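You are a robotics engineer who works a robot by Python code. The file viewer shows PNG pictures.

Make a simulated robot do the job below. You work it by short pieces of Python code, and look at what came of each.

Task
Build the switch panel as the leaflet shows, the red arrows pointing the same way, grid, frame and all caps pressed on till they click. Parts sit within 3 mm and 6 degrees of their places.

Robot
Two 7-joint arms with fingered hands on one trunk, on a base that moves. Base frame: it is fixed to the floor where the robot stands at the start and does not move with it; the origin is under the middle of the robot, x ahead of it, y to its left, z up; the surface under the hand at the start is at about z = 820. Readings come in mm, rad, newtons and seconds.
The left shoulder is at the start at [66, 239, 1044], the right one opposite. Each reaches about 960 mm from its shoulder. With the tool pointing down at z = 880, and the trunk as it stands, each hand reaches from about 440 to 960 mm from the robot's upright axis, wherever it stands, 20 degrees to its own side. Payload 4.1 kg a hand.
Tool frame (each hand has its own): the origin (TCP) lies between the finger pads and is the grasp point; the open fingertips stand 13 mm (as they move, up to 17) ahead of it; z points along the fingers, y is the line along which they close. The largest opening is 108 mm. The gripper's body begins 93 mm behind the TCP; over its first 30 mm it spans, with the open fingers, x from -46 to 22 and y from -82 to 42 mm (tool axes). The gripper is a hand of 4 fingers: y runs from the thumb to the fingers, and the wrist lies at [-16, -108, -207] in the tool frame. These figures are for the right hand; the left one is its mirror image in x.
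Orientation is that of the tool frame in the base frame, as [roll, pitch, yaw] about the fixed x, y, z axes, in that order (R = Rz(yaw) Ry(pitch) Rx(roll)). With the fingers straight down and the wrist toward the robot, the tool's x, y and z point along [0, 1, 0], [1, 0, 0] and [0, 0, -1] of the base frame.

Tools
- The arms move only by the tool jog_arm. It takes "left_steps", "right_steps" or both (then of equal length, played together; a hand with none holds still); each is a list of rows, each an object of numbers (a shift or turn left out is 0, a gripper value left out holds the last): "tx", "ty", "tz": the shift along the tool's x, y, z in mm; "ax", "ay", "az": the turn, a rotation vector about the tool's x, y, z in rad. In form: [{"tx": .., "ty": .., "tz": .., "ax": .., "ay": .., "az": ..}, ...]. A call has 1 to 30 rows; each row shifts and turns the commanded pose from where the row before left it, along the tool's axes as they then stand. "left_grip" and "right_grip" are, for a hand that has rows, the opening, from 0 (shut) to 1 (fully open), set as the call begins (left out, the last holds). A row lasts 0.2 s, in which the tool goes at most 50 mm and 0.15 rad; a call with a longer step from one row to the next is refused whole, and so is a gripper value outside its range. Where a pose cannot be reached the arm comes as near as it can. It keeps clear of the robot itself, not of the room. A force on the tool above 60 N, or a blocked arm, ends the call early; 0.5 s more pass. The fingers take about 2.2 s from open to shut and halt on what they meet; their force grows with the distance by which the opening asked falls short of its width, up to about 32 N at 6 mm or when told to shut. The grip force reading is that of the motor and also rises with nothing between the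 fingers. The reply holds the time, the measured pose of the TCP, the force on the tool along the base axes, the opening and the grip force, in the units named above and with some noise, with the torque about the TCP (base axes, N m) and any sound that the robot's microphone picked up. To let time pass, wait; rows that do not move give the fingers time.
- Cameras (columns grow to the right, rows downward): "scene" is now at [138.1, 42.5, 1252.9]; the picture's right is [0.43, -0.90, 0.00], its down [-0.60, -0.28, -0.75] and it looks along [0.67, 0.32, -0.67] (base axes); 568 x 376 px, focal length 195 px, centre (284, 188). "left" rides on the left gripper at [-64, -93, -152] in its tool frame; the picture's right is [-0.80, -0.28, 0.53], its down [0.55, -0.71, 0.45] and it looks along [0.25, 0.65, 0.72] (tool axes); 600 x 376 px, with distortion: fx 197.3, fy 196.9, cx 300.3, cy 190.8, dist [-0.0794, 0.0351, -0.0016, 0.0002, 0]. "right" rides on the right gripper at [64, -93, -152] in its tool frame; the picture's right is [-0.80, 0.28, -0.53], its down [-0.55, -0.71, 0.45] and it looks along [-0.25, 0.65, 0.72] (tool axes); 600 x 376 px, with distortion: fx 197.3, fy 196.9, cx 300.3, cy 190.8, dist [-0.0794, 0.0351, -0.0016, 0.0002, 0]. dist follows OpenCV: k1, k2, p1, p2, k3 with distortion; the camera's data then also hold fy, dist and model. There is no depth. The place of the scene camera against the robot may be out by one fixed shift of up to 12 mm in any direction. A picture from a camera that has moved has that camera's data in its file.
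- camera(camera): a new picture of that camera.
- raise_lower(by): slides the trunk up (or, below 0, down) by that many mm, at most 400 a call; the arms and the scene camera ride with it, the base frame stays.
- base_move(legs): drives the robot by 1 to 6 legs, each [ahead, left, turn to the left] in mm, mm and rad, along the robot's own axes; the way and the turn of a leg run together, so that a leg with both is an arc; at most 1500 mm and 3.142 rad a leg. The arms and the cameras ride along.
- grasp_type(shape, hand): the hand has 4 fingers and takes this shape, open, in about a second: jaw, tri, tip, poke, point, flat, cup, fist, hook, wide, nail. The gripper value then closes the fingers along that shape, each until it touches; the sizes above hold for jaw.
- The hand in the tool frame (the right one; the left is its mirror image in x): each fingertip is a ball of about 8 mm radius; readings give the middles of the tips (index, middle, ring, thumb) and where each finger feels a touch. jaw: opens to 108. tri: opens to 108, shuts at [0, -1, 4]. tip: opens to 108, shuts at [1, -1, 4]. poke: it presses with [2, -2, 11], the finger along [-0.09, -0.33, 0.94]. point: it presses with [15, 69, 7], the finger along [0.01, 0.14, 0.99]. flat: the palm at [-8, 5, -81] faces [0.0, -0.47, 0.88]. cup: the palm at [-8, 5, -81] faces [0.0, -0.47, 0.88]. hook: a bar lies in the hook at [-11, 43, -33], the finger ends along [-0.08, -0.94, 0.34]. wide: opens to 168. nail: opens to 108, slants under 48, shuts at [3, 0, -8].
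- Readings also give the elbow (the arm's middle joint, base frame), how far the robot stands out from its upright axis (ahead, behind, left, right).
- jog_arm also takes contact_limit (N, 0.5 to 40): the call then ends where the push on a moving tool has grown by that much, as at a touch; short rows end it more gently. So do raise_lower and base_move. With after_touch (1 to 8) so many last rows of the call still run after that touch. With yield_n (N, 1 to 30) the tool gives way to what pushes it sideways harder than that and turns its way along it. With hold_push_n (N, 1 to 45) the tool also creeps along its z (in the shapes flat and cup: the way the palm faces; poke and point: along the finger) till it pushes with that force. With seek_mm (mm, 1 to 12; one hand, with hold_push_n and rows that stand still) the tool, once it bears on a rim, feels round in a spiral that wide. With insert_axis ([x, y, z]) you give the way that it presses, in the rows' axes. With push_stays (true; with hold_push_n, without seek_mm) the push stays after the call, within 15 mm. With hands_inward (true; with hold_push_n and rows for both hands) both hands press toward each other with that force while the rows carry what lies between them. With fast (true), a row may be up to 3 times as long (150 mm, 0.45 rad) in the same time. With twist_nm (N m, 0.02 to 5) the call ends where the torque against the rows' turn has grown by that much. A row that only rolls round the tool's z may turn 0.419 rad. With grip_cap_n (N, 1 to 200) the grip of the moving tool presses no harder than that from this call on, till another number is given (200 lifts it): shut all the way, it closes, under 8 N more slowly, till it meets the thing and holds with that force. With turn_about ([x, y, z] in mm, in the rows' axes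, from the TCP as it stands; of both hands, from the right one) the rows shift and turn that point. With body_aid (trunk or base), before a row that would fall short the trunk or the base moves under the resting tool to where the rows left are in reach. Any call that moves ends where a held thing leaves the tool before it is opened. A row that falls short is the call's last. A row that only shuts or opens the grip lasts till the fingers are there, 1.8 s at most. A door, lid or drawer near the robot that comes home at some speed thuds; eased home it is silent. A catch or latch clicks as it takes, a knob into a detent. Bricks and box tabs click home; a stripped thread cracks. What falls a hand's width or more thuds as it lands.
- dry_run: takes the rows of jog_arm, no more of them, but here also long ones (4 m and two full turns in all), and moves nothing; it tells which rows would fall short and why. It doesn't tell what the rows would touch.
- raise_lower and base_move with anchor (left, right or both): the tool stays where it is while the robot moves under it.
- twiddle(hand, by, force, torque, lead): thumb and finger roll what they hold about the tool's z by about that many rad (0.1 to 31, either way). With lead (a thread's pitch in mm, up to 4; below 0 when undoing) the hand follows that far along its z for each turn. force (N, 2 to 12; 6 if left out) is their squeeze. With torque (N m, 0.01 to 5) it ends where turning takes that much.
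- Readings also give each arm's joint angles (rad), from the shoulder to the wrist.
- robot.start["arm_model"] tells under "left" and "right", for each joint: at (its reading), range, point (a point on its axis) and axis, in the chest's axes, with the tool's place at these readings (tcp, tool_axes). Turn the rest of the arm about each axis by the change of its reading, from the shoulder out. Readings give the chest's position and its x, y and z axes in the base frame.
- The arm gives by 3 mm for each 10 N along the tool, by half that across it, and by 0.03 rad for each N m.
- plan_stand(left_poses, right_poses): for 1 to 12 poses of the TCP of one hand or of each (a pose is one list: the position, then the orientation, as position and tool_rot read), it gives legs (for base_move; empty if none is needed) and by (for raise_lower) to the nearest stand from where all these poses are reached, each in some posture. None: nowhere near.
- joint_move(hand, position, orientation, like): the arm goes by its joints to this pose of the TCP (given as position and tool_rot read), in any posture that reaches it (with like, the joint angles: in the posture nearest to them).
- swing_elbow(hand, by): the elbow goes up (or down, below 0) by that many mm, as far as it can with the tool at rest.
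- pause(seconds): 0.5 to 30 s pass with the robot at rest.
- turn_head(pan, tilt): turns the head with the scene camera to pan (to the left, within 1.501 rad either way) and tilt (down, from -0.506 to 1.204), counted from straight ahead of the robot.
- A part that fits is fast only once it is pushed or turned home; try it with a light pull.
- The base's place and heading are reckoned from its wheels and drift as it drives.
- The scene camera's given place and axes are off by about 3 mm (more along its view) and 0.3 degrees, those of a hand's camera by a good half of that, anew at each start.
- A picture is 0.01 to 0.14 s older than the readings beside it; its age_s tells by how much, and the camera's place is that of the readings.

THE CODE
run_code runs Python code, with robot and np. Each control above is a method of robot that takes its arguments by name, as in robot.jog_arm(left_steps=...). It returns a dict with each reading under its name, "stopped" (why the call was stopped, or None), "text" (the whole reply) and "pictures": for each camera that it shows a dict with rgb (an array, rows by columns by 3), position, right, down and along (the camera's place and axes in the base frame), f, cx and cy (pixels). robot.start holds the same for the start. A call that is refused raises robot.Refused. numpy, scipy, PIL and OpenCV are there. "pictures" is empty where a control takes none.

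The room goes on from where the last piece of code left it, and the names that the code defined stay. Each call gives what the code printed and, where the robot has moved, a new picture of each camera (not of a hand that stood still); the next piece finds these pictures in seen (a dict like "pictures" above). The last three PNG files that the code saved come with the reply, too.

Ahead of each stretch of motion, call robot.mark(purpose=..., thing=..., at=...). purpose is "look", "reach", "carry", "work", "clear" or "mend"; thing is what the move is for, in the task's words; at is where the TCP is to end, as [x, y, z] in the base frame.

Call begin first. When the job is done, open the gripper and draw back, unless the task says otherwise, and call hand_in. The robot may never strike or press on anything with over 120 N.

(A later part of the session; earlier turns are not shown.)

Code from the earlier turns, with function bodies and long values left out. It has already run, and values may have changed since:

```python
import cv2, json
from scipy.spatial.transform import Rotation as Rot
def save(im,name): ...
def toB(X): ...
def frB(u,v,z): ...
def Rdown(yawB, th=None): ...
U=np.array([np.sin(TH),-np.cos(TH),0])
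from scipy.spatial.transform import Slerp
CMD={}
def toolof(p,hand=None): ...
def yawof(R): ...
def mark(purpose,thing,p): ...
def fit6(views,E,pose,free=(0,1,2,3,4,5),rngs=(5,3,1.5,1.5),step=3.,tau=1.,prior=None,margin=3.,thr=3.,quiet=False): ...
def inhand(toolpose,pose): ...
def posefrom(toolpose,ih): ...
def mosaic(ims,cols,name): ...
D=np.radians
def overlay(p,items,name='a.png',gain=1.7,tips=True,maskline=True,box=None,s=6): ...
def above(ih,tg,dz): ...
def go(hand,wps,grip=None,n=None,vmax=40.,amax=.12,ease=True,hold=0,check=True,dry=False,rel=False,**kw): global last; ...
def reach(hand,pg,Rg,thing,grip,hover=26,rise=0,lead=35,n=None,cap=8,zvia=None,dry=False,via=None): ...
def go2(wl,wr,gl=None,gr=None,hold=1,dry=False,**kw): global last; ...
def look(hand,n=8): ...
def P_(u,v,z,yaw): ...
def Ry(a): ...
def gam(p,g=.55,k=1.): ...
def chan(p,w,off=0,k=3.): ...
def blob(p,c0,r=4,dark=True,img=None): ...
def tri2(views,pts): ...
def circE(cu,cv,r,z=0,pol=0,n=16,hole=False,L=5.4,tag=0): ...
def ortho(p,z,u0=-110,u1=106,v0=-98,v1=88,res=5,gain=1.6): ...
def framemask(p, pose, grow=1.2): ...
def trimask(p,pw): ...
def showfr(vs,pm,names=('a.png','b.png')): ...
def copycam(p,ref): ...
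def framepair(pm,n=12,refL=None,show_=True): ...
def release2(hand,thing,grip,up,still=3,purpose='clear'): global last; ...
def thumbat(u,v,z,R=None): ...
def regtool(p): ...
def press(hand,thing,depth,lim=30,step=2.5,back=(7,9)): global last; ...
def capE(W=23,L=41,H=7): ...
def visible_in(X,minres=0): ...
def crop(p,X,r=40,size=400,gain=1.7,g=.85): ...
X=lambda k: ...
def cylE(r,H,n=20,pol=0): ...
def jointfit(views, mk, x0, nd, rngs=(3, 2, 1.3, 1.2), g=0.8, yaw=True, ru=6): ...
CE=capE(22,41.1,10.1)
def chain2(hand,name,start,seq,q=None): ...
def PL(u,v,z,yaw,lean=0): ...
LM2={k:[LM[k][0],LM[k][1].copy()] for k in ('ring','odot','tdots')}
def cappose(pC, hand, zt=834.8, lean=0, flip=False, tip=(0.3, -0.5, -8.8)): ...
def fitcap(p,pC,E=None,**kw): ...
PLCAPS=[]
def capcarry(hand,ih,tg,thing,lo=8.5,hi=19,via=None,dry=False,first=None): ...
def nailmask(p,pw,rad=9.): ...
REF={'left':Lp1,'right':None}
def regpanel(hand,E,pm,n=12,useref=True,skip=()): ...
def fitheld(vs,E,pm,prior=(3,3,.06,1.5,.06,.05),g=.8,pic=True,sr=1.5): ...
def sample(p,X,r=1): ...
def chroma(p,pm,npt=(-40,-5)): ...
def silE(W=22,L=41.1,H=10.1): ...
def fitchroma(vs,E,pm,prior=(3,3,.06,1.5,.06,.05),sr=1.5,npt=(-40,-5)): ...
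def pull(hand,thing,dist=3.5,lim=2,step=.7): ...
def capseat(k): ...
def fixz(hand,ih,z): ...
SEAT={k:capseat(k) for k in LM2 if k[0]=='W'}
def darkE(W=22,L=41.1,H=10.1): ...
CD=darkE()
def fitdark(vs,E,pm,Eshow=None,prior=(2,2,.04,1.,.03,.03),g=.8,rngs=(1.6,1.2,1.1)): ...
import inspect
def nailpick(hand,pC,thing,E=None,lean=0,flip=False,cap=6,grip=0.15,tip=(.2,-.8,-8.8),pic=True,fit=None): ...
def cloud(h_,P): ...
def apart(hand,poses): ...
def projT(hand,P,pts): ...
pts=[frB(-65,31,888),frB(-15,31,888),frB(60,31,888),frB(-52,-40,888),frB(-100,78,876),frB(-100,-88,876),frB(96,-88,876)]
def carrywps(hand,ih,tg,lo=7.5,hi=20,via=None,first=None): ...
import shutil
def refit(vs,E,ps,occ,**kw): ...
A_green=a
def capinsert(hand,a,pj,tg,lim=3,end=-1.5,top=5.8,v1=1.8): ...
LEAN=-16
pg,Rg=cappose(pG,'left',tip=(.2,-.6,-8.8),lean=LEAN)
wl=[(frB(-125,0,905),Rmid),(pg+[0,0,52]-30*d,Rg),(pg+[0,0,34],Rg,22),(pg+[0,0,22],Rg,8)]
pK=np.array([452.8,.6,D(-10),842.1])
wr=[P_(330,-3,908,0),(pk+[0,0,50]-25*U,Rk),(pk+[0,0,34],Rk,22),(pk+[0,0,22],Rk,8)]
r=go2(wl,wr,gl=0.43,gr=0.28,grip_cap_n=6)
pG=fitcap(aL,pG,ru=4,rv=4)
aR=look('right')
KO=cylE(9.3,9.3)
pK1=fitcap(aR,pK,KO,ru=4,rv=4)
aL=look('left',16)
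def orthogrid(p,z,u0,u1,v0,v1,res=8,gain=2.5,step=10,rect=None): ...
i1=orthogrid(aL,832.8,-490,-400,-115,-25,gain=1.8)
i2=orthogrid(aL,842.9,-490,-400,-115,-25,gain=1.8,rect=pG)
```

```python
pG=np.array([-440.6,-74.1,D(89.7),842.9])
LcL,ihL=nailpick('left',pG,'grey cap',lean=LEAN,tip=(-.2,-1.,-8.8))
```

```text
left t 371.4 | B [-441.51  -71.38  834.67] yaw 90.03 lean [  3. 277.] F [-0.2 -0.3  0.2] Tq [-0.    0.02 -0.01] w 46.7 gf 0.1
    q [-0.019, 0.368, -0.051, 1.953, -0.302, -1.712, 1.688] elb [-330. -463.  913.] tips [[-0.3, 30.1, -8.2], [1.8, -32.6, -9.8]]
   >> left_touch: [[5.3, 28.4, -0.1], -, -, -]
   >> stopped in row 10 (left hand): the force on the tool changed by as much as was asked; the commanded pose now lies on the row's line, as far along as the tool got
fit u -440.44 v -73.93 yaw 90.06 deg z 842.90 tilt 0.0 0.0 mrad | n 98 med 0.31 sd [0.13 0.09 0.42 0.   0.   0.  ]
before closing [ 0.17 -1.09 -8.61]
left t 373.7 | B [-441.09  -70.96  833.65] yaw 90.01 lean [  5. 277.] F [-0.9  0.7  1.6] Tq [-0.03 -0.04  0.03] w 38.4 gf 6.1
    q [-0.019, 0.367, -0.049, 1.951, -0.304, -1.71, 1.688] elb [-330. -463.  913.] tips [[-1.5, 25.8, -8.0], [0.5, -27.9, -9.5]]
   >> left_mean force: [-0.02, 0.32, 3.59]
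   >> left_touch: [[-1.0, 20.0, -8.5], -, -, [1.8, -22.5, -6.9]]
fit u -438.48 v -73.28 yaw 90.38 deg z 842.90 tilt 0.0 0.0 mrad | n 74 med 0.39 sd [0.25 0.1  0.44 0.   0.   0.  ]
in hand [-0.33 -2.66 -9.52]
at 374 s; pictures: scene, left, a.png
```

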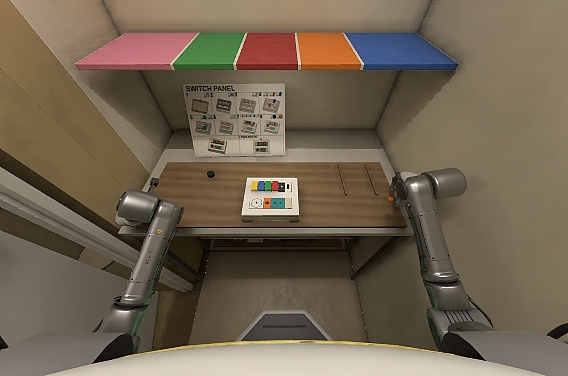

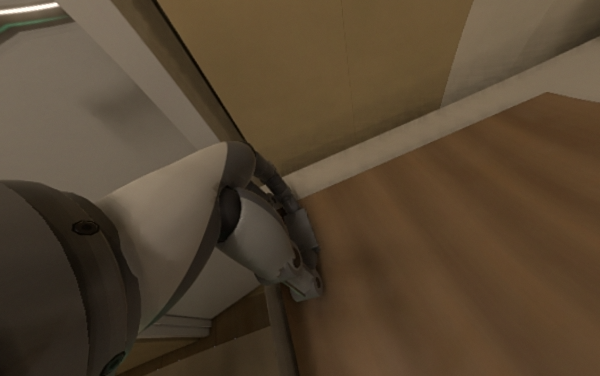

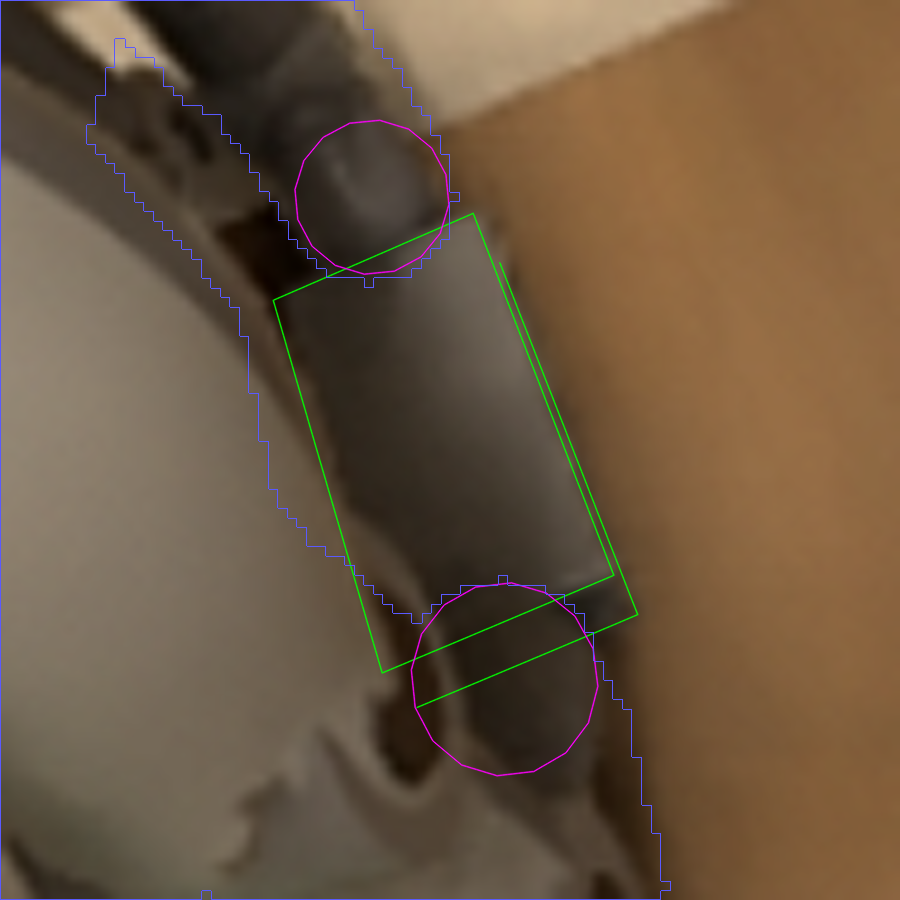

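```python
aR=look('right',16);pK1=fitcap(aR,pK1,KO,ru=1.5,rv=1.5);pK1[2]=D(-10);print(pK1,KO.boxes)
def fitknob(E):
    def f(a,p_):
        r_=fitcap(a,p_,E,ru=1.5,rv=1.5);r_[2]=p_[2];return r_
    return f
LcR,ihR=nailpick('right',pK1,'orange knob',E=KO,tip=(1.,-1.,-8.8),cap=6,grip=0.05,fit=fitknob(KO))
```

```text
fit u 452.46 v -0.06 yaw -9.37 deg z 842.10 tilt 0.0 0.0 mrad | n 48 med 0.10 sd [0.14 0.14 3.51 0.   0.   0.  ]
[452.46  -0.06  -0.17 842.1 ] [[-6.7  6.7 -6.7  6.7 -9.3  0. ]]
right t 376.2 | B [452.67   0.54 833.14] yaw -9.94 lean [2. 4.] F [ 0.3 -0.1  1.5] Tq [ 0.01 -0.06  0.02] w 30.6 gf 0.1
    q [0.077, 0.367, 0.014, 1.948, 0.204, -1.377, 0.298] elb [ 423. -426.  918.] tips [[0.6, 22.1, -7.6], [0.3, -23.2, -8.6]]
   >> left_touch: [[-0.6, 20.0, -8.0], -, -, [1.9, -22.7, -7.4]]
   >> right_touch: [[4.4, 20.4, 1.4], -, -, -]
   >> stopped in row 9 (right hand): the force on the tool changed by as much as was asked; the commanded pose now lies on the row's line, as far along as the tool got
fit u 451.94 v 0.04 yaw -9.75 deg z 842.10 tilt 0.0 0.0 mrad | n 53 med 0.14 sd [0.12 0.13 3.37 0.   0.   0.  ]
before closing [ 0.63 -0.58 -8.96]
right t 378.1 | B [453.25   0.57 831.13] yaw -9.87 lean [3. 4.] F [0.4 0.1 2.7] Tq [ 0.01 -0.   -0.02] w 15.6 gf 5.7
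    q [0.075, 0.367, 0.014, 1.946, 0.202, -1.375, 0.298] elb [ 423. -426.  918.] tips [[2.1, 14.6, -8.5], [0.6, -16.2, -8.9]]
   >> left_touch: [[-0.8, 19.2, -7.5], -, -, [1.2, -21.4, -7.7]]
   >> right_mean force: [0.38, -0.3, 1.67]
   >> right_touch: [[3.4, 9.6, -6.0], -, -, [2.9, -9.7, -9.1]]
fit u 451.88 v 0.25 yaw -10.51 deg z 842.10 tilt 0.0 0.0 mrad | n 29 med 0.27 sd [0.16 0.35 4.41 0.   0.   0.  ]
in hand [  1.27  -0.51 -10.97]
at 378 s; pictures: scene, right, a.png
```

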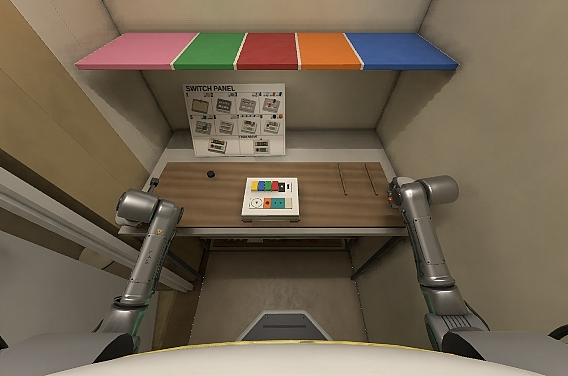

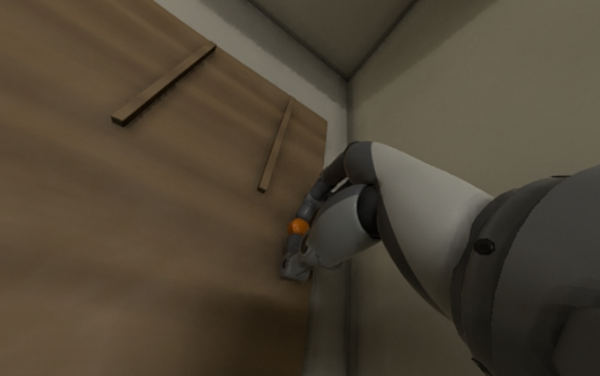

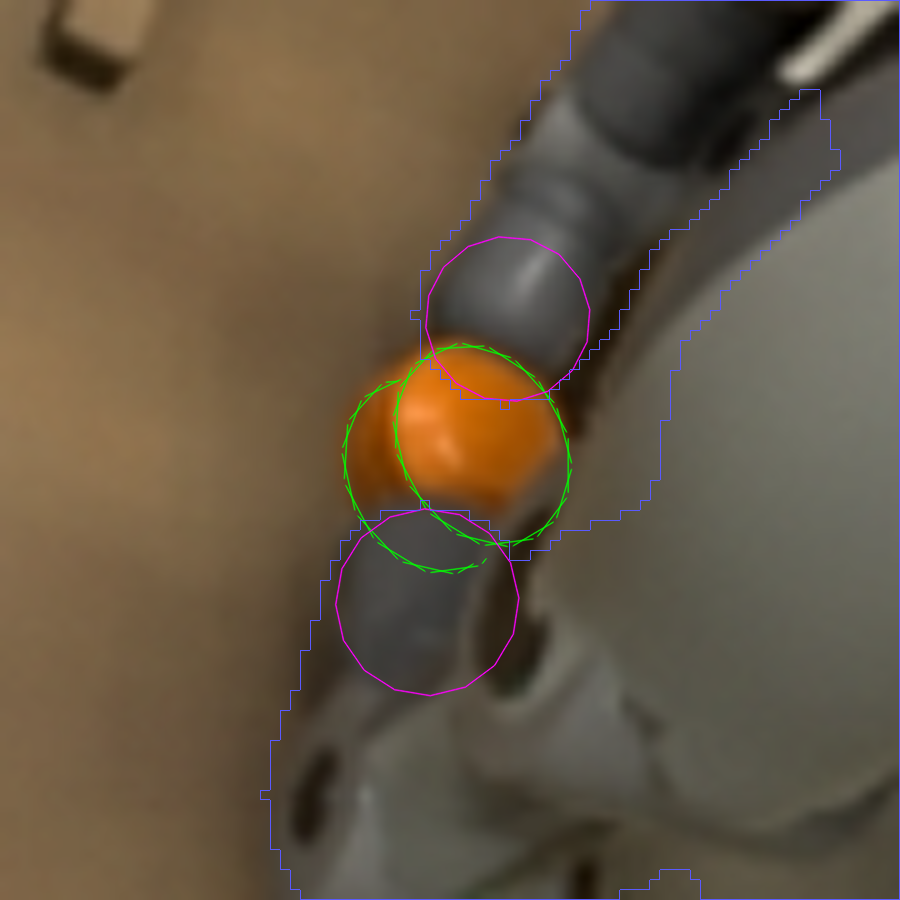

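```python
ih=ihr=ihL
tg=SEAT['W3'].copy();print(tg)
p0,R0_=CMD['left'];first=[(p0+[0,0,16],R0_,9)]
wl=carrywps('left',ih,tg,first=first,hi=26,lo=9.)
pr,Rr=CMD['right'];W_=P_(235,0,920,14)
wr=[(pr+[0,0,16],Rr,6),(pr+[0,0,50]-14*U,Rr,16),W_]
chain2('right','',CMD['right'],[wr]);print(projT('right',W_,pts).tolist())
go2(wl,wr,dry=True)
poses=go('left',wl,dry=True);print(np.round([np.r_[toB(p),np.degrees(yawof(R))] for p,R in poses]))
```

```text
[ 60.05  30.9   -0.01 887.7 ]
== right 
   to [235.   0. 920.] elb end [ 367. -356.  918.] elb clear [113. 923. 603.] hand [ 23. 707. 203. 152.] err 0.0 lim 0.33 [ 0.26  0.25 -0.31  2.18  0.21 -1.68  0.28]
[[95.0, 25.0], [135.0, 63.0], [185.0, 112.0], [-30.0, 16.0], [121.0, 17.0], [-656.0, -217.0], [84.0, 202.0]]
left sim: err 0.0 limit margin 0.08 q [ 0.46  0.2  -0.75  1.89  0.1  -1.46  1.05] elbow [-229. -289.  943.] hand[R,L,shelf,table,leaf] [431.  20. 202.   0. 146.] elb [767. 306. 525. 174. 529.] rows 27
right sim: err 0.0 limit margin 0.33 q [ 0.26  0.25 -0.31  2.17  0.2  -1.68  0.28] elbow [ 367. -356.  918.] hand[R,L,shelf,table,leaf] [ 23. 707. 203.   0. 152.] elb [113. 922. 603. 234. 580.] rows 27
hands apart 75
left sim: err 0.0 limit margin 0.08 q [ 0.46  0.2  -0.75  1.89  0.1  -1.46  1.05] elbow [-229. -289.  943.] hand[R,L,shelf,table,leaf] [431.  20. 202.   0. 146.] elb [767. 306. 525. 174. 529.] rows 26
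[[-441.  -71.  835.   90.]
 [-441.  -71.  839.   90.]
 [-441.  -71.  846.   90.]
 [-438.  -70.  863.   90.]
 [-434.  -69.  884.   90.]
 [-430.  -69.  905.   90.]
 [-397.  -62.  907.   84.]
 [-362.  -55.  907.   77.]
 [-327.  -47.  907.   70.]
 [-292.  -40.  907.   63.]
 [-257.  -33.  907.   57.]
 [-222.  -26.  907.   50.]
 [-188.  -18.  907.   43.]
 [-153.  -11.  907.   37.]
 [-118.   -4.  907.   30.]
 [ -83.    3.  907.   23.]
 [ -48.   11.  907.   16.]
 [ -13.   18.  907.   10.]
 [  22.   25.  907.    3.]
 [  48.   30.  907.   -1.]
 [  62.   33.  904.   -1.]
 [  62.   33.  899.   -1.]
 [  62.   33.  895.   -1.]
 [  62.   33.  891.   -1.]
 [  62.   33.  888.   -1.]
 [  62.   33.  887.   -1.]]
at 378 s; pictures: none, as the robot has not moved
```

```python
h1=above(ih,tg,26);h2=above(ih,tg,9.);d=h1[0]-p0;d[2]=0;d/=np.linalg.norm(d)
sl=Slerp([0,1],Rot.from_matrix([R0_,h1[1]]))
pa=p0+40*d;pa[2]=880;pb=p0+250*d;pb[2]=h1[0][2]+3
wl=first+[(pa,sl(.04).as_matrix(),24),(pb,sl(.5).as_matrix()),(h1[0]-22*d+[0,0,3],h1[1]),(h1[0],h1[1],16),(h2[0],h2[1],5)]
go2(wl,wr,dry=True)
mark('carry','grey cap',above(ih,tg,0)[0])
r=go2(wl,wr);print(r['stopped'])
if not r['stopped']:
    vs,pm=regpanel('left',CE,lambda a:posefrom(toolof(a),ih)); pm=posefrom(regtool(vs[0]),ihr);print('pred',pm,'tg',tg)
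    pj2=fitdark(vs,CD,pm);print(pj2)
```

```text
left sim: err 0.0 limit margin 0.15 q [ 0.46  0.19 -0.74  1.89  0.1  -1.46  1.04] elbow [-228. -289.  942.] hand[R,L,shelf,table,leaf] [431.  20. 202.   0. 146.] elb [766. 307. 525. 174. 530.] rows 26
right sim: err 0.0 limit margin 0.33 q [ 0.26  0.25 -0.31  2.17  0.2  -1.68  0.28] elbow [ 367. -356.  918.] hand[R,L,shelf,table,leaf] [ 23. 707. 203.   0. 152.] elb [113. 922. 603. 234. 580.] rows 26
hands apart 75
left sim: err 0.0 limit margin 0.15 q [ 0.46  0.19 -0.74  1.89  0.1  -1.46  1.04] elbow [-228. -289.  942.] hand[R,L,shelf,table,leaf] [431.  20. 202.   0. 146.] elb [766. 307. 525. 174. 530.] rows 26
right sim: err 0.0 limit margin 0.33 q [ 0.26  0.25 -0.31  2.17  0.2  -1.68  0.28] elbow [ 367. -356.  918.] hand[R,L,shelf,table,leaf] [ 23. 707. 203.   0. 152.] elb [113. 922. 603. 234. 580.] rows 26
hands apart 75
left t 383.8 | B [ 61.66  31.75 884.88] yaw -0.82 lean [272. -13.] F [ 0.5  0.8 -0.4] Tq [-0.   -0.01 -0.02] w 37.8 gf 5.9
    q [0.478, 0.234, -0.792, 1.897, 0.113, -1.45, 1.1] elb [-245. -283.  946.] tips [[-0.5, 26.0, -6.6], [1.2, -28.4, -9.5]]
   >> left_touch: [[-0.1, 19.8, -6.6], -, -, [0.9, -22.5, -9.8]]
   >> right_touch: [[2.1, 10.7, -6.9], -, -, [1.6, -8.7, -8.2]]
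    meas-cmd [-0.75 -1.72 -2.57] [ 4.  5. -2.]
right t 383.8 | B [236.06  -0.07 918.5 ] yaw 14.32 lean [ 4. -6.] F [-0.4  1.3 -0.2] Tq [ 0.    0.   -0.01] w 14.4 gf 5.7
    q [0.26, 0.255, -0.312, 2.18, 0.209, -1.684, 0.283] elb [ 366. -356.  920.] tips [[2.0, 15.5, -6.5], [0.5, -14.8, -8.7]]
   >> left_touch: [[-0.1, 19.8, -6.6], -, -, [0.9, -22.5, -9.8]]
   >> right_touch: [[2.1, 10.7, -6.9], -, -, [1.6, -8.7, -8.2]]
    meas-cmd [ 1.06 -0.07 -1.5 ] [ 6. -3. -6.]
None
reg left [ 0.15 -0.71 -0.51] [ 2.43 -3.81  2.9 ] n 167 med 0.09
reg right [-1.06 -0.08 -1.15] [-0.58  2.09  1.05] n 180 med 0.08
pred [ 59.27  29.93  -0.01 895.32  -0.01  -0.  ] tg [ 60.05  30.9   -0.01 887.7 ]
fit u 59.99 v 29.77 yaw -2.51 deg z 894.98 tilt 15.3 -5.3 mrad | n 66 med 0.20 sd [ 0.14  0.31  0.49  0.51 17.88 15.45]
[ 59.99  29.77  -0.04 894.98   0.02  -0.01]
at 384 s; pictures: scene, right, left, a.png
```

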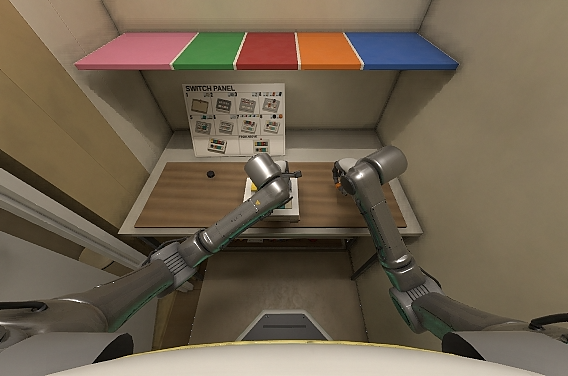

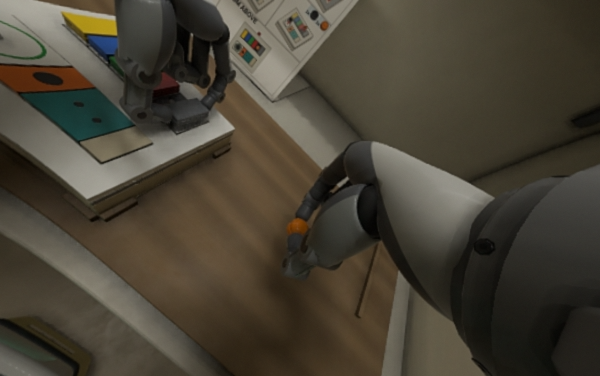

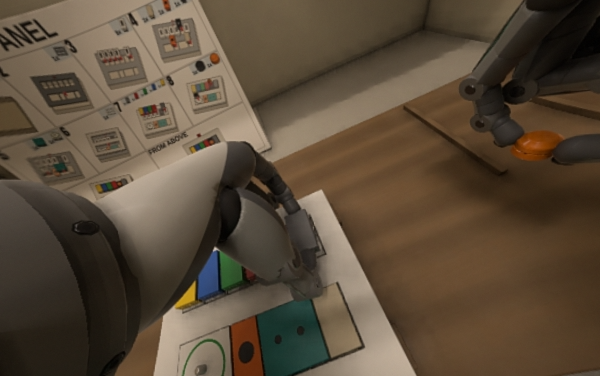

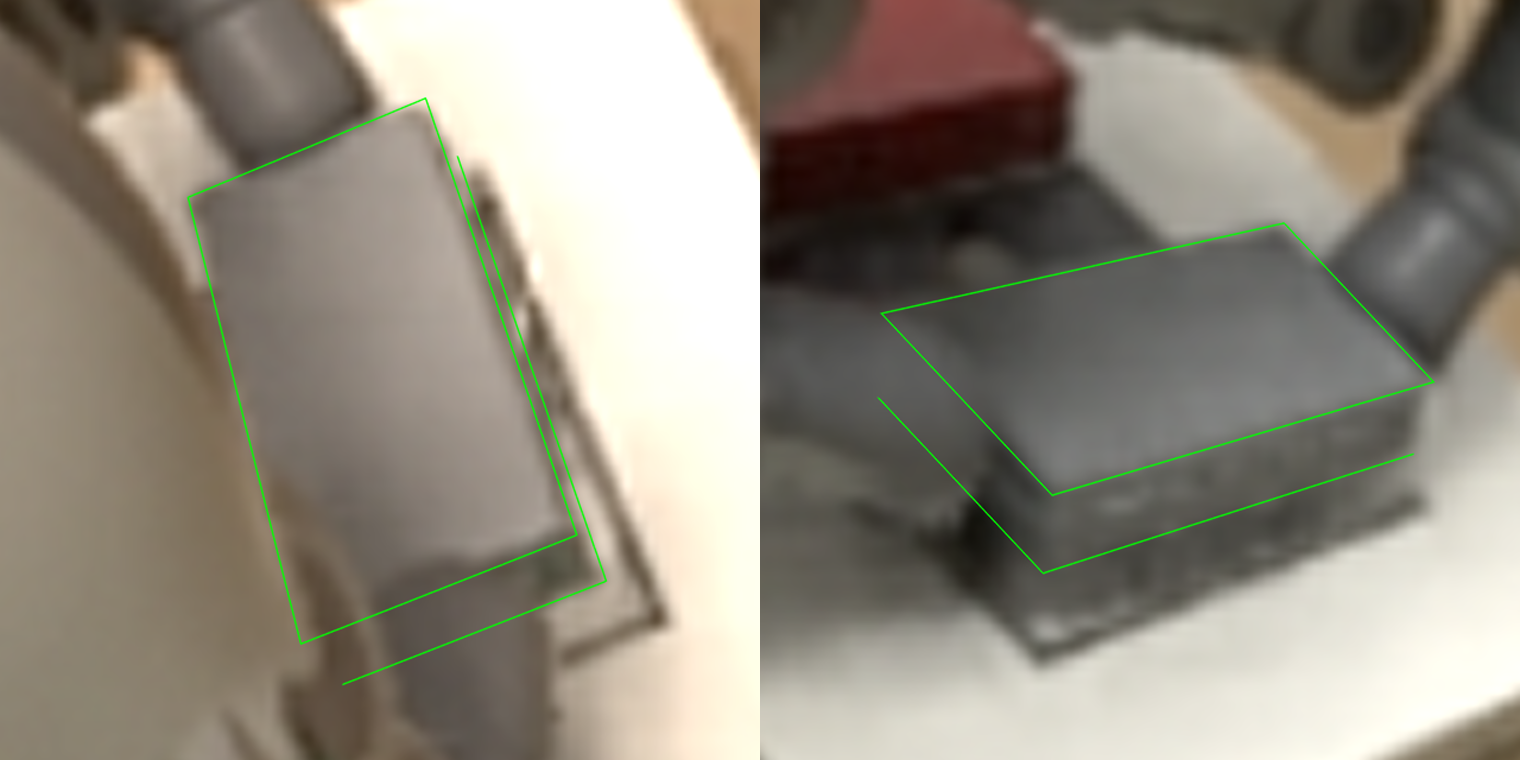

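```python
pj3=fitdark(vs,CE,pm,prior=(2,2,.04,.7,.015,.015));print(pj3);shutil.copy('a.png','b.png')
ims=[]
for p in vs:
    ims.append(orthogrid(p,pj3[3],30,95,-5,70,gain=1.5,rect=pj3))
for p in vs:
    ims.append(orthogrid(p,876.4,30,95,-5,70,gain=1.3,rect=tg))
save(np.vstack([np.hstack(ims[:2]),np.hstack(ims[2:])]),'a.png')
```

```text
fit u 59.30 v 30.27 yaw -2.11 deg z 894.51 tilt -16.3 -24.2 mrad | n 194 med 0.24 sd [0.1  0.19 0.35 0.19 8.67 7.71]
[ 59.3   30.27  -0.04 894.51  -0.02  -0.02]
at 384 s; pictures: b.png, a.png
```

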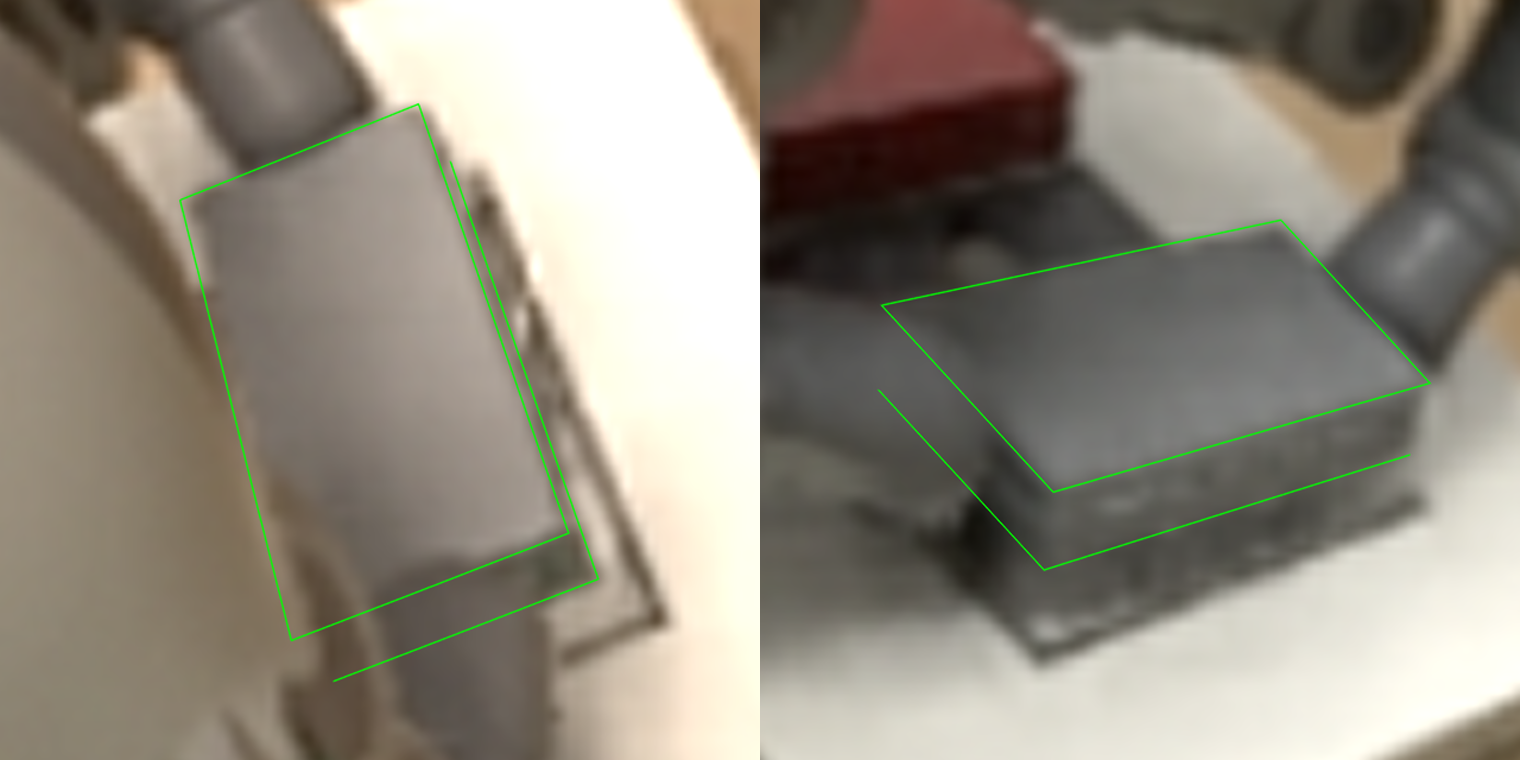

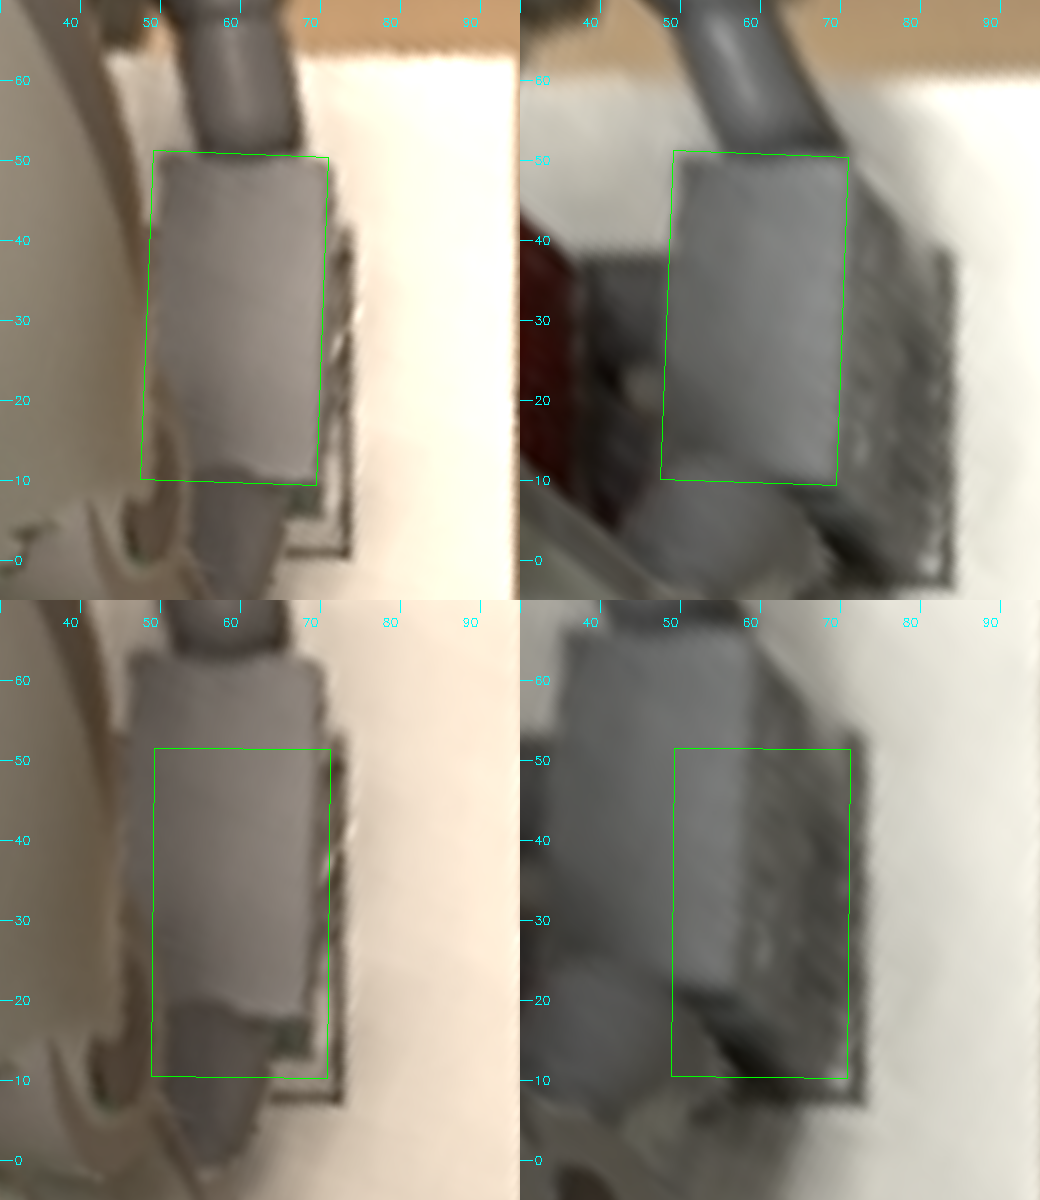

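```python
VSK=vs
pj_=np.array([59.6,30.1,D(-2.1),894.7,0,-.005])
mark('work','grey cap',above(ih,tg,0)[0])
ih=capinsert('left',vs[0],pj_,tg,lim=5,end=-4.5,top=4.8,v1=.7)
```

```text
left t 386.4 | B [ 62.89  33.6  878.7 ] yaw 0.58 lean [272.   0.] F [0.1 0.4 1.7] Tq [-0.03  0.02  0.01] w 38.1 gf 6.2
    q [0.466, 0.223, -0.799, 1.878, 0.08, -1.436, 1.117] elb [-241. -288.  945.] tips [[-0.5, 25.3, -8.6], [0.6, -27.7, -9.1]]
   >> left_touch: [[-1.2, 20.3, -7.5], -, -, [1.9, -21.1, -7.9]]
   >> right_touch: [[1.4, 10.4, -7.6], -, -, [1.5, -8.9, -8.7]]
   >> heard: snap
   >> stopped in row 10 (left hand): the force on the tool changed by as much as was asked; the commanded pose now lies on the row's line, as far along as the tool got
at 386 s; pictures: scene, left
```

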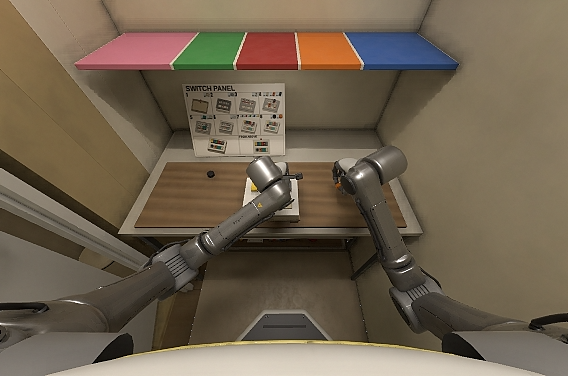

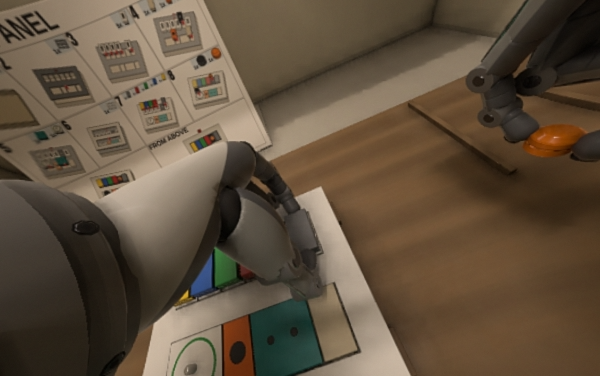

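```python
r=pull('left','grey cap',dist=3.2,lim=4.)
print(r['stopped'])
```

```text
left t 387.9 | B [ 63.69  33.01 880.21] yaw 0.52 lean [271.  -1.] F [-0.4 -0.4 -3.5] Tq [ 0.01 -0.    0.  ] w 38.1 gf 6.1
    q [0.466, 0.223, -0.798, 1.883, 0.08, -1.443, 1.115] elb [-241. -288.  945.] tips [[-0.5, 25.3, -8.6], [0.6, -27.7, -9.1]]
   >> left_touch: [[-0.7, 20.3, -7.8], -, -, [0.4, -22.0, -8.7]]
   >> right_touch: [[1.8, 9.4, -8.2], -, -, [1.6, -8.6, -8.8]]
    meas-cmd [ 0.8  -0.59 -1.68] [4. 7. 2.]
None
at 388 s; pictures: scene
```

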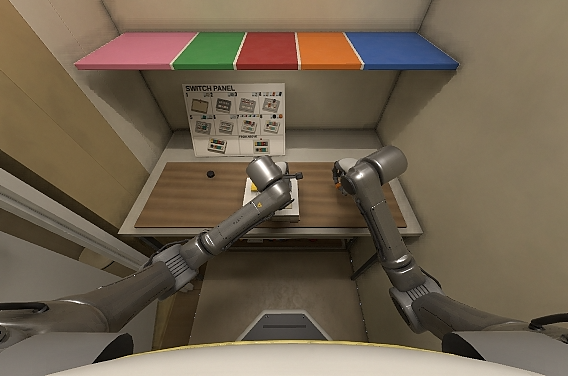

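```python
r=release2('left','grey cap',0.43,23,still=2)
print(r['stopped'])
LM2.pop('W3',None)
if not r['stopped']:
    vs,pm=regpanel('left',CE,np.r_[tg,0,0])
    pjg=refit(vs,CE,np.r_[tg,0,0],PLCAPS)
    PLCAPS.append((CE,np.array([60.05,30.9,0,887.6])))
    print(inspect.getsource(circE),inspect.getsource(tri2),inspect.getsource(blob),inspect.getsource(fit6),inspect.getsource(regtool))
```

```text
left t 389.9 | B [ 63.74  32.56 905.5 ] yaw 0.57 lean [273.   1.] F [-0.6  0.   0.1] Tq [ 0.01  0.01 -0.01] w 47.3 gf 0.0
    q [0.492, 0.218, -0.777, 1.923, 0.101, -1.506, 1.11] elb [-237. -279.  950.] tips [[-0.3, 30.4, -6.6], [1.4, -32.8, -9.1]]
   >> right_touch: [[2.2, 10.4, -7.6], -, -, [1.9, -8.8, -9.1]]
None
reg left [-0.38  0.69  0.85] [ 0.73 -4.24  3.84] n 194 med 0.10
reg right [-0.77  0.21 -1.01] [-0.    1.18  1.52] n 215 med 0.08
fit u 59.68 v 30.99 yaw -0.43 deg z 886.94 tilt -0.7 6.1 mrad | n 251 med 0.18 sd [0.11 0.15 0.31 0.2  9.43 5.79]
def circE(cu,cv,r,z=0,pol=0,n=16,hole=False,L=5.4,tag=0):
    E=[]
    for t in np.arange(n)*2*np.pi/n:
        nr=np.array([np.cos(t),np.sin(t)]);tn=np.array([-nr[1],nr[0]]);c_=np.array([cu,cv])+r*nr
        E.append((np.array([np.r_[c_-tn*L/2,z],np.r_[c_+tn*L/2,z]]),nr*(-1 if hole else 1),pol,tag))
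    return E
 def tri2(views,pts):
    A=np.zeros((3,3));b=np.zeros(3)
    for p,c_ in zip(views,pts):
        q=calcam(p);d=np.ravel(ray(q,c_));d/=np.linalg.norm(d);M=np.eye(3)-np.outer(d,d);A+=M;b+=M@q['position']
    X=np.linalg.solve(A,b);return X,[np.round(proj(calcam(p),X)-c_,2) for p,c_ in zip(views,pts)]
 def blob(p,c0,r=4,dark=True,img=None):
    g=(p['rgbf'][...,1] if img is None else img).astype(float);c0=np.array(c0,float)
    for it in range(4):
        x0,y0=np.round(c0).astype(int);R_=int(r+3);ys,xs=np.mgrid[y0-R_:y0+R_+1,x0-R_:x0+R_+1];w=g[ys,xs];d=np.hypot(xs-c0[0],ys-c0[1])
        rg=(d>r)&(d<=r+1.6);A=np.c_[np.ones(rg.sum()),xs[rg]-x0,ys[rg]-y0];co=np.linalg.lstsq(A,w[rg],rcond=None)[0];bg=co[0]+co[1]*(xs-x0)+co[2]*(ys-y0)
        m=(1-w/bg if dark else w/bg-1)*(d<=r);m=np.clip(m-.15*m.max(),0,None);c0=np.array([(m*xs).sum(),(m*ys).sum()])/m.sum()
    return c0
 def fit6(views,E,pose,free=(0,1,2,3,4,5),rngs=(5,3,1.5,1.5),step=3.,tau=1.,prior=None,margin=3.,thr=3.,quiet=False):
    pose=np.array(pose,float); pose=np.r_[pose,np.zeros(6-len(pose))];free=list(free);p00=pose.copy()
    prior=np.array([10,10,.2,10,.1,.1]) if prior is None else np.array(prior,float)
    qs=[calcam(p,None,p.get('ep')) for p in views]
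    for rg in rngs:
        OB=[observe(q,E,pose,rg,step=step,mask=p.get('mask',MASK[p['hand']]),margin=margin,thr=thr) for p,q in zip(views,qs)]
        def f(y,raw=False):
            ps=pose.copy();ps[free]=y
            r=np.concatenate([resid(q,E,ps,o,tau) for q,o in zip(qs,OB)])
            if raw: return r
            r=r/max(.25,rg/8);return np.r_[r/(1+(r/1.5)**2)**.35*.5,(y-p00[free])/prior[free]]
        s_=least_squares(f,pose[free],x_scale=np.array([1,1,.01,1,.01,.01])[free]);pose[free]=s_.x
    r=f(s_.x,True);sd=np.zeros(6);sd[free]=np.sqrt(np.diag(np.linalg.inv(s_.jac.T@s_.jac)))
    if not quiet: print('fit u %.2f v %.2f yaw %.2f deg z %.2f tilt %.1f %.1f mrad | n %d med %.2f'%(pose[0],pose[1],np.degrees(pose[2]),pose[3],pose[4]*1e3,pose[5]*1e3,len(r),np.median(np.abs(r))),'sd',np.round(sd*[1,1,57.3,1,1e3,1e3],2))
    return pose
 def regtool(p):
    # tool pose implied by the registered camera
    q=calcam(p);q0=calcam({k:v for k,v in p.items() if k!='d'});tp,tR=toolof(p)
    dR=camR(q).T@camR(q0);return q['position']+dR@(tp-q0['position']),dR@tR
at 390 s; pictures: scene, left, a.png
```

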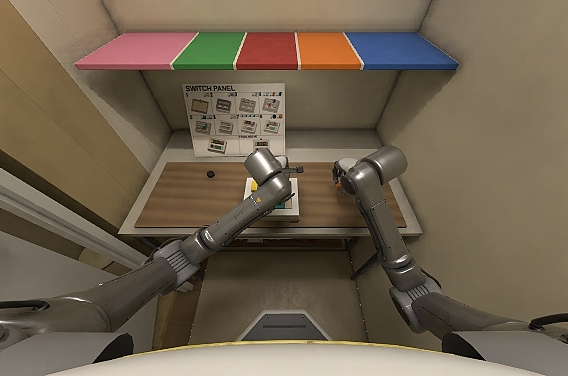

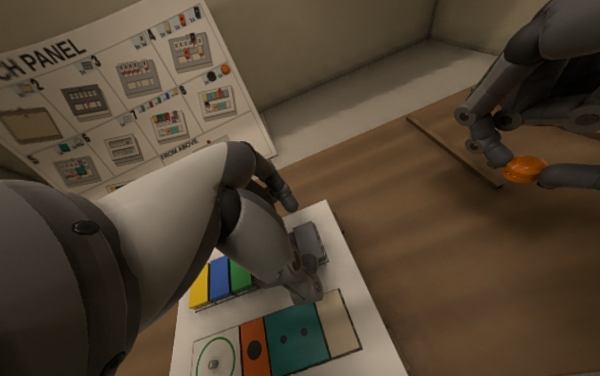

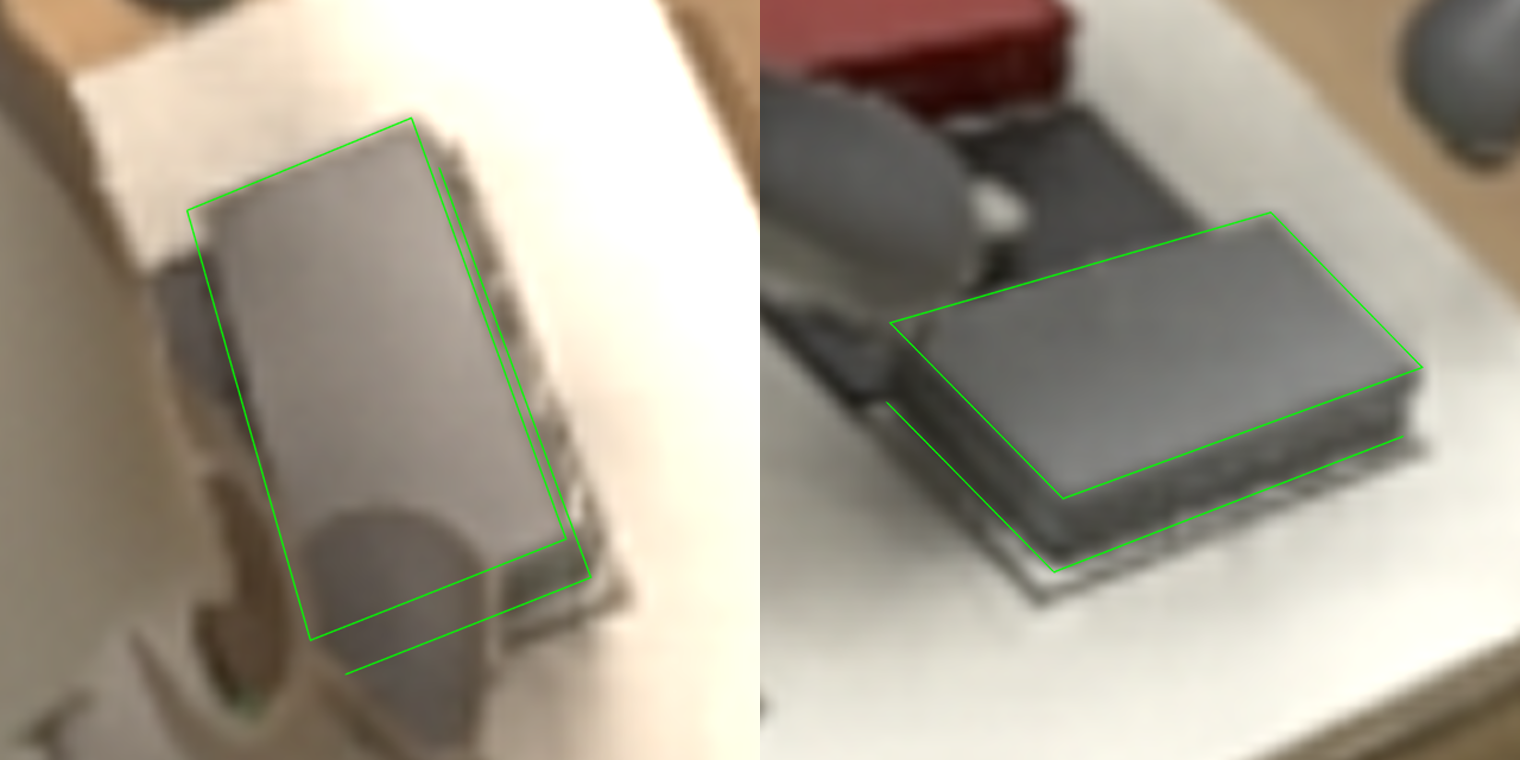

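```python
aK=vs[1];aK2=vs[0]
pk_=posefrom(regtool(aK),ihR);print(pk_)
ims=[overlay(gam(p,.8),[(KO,pk_)],None,gain=1.4,tips=False,maskline=False) for p in (aK,aK2)]
ims2=[overlay(gam(p,.8),[(KO,pk_+[0,0,0,0,0,0])],None,gain=1.4,tips=False,maskline=False) for p in (aK,aK2)]
mosaic([cv2.resize(i[130:770,130:770],(760,760),interpolation=cv2.INTER_CUBIC) for i in ims],2,'a.png')
```

```text
[234.54  -1.92   0.25 929.79   0.    -0.01]
at 390 s; pictures: a.png
```

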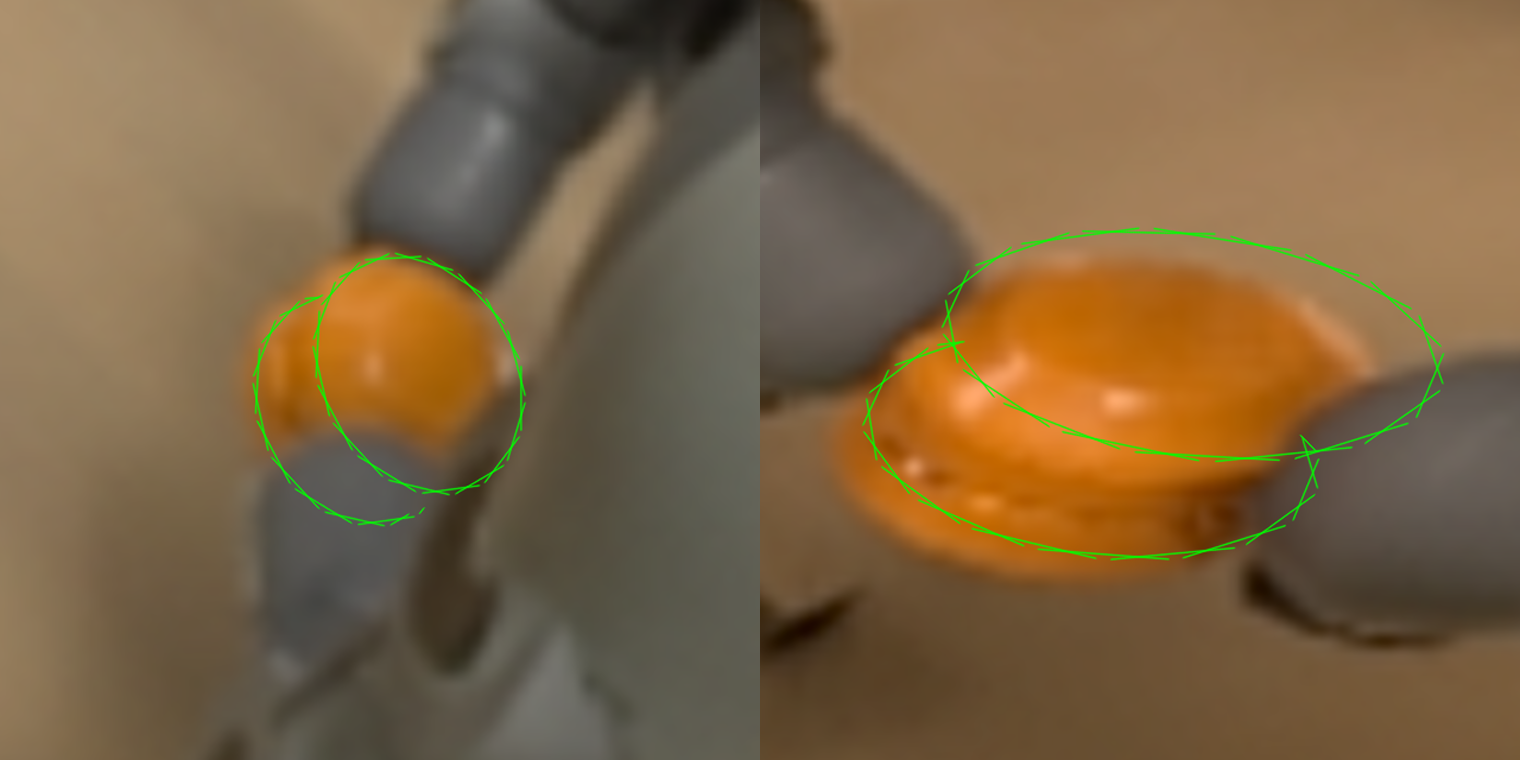

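```python
KB=cylE(14.7,13.5)
pB=np.array([-264,131.9,D(-45),846.3]);pB=fitknob(KB)(A_green,pB);print(pB)
pg,Rg=cappose(pB,'left',tip=(.6,-.8,-8.8))
p0,R0_=CMD['left']
via=[(frB(-110,62,906),Rdown(D(-20))@Ry(D(-6)))]
poses=reach('left',pg,Rg,'black knob',0.37,hover=25,zvia=56,lead=25,cap=6,dry=True,via=via)
print(np.round([np.r_[toB(p),np.degrees(yawof(R))] for p,R in poses]))
r=reach('left',pg,Rg,'black knob',0.37,hover=25,zvia=56,lead=25,cap=6,via=via);print(r['stopped'])
REF['left']=None
aL=look('left',16);pB=fitknob(KB)(aL,pB);print(inhand(toolof(aL),pB)[0]);overlay(aL,[(KB,pB)]);
```

```text
fit u -264.66 v 130.84 yaw -44.64 deg z 846.30 tilt 0.0 0.0 mrad | n 51 med 0.12 sd [0.12 0.12 3.26 0.   0.   0.  ]
[-264.66  130.84   -0.79  846.3 ]
left sim: err 0.0 limit margin 0.51 q [ 0.59  0.85 -0.61  1.56  1.2  -0.99 -0.29] elbow [-444. -265. 1079.] hand[R,L,shelf,table,leaf] [440. 185. 187.   0.  43.] elb [785. 118. 455. 171. 527.] rows 14
[[  51.   35.  904.   -1.]
 [  17.   41.  905.   -5.]
 [ -21.   47.  905.   -9.]
 [ -60.   54.  905.  -14.]
 [ -98.   60.  906.  -19.]
 [-133.   73.  903.  -24.]
 [-167.   89.  899.  -31.]
 [-200.  105.  895.  -37.]
 [-234.  122.  892.  -44.]
 [-254.  129.  880.  -45.]
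 [-265.  132.  869.  -45.]
 [-265.  132.  862.  -45.]
 [-265.  132.  860.  -45.]
 [-265.  132.  860.  -45.]]
left sim: err 0.0 limit margin 0.51 q [ 0.59  0.85 -0.61  1.56  1.2  -0.99 -0.29] elbow [-444. -265. 1079.] hand[R,L,shelf,table,leaf] [440. 185. 187.   0.  43.] elb [785. 118. 455. 171. 527.] rows 14
left t 393.4 | B [-265.38  131.98  861.85] yaw -44.74 lean [4. 2.] F [0.2 0.  0.2] Tq [ 0.03  0.02 -0.01] w 40.7 gf 0.0
    q [0.586, 0.852, -0.595, 1.571, 1.182, -1.004, -0.276] elb [-446. -267. 1077.] tips [[-1.5, 27.7, -8.3], [1.0, -28.1, -9.4]]
   >> right_touch: [[1.6, 10.0, -8.2], -, -, [1.9, -8.7, -9.0]]
    meas-cmd [-0.85  0.15  2.05] [-4. -1. -5.]
None
fit u -265.33 v 132.24 yaw -45.88 deg z 846.30 tilt 0.0 0.0 mrad | n 49 med 0.14 sd [0.15 0.13 3.63 0.   0.   0.  ]
[ 0.18  0.16 15.55]
at 393 s; pictures: scene, left, a.png
```

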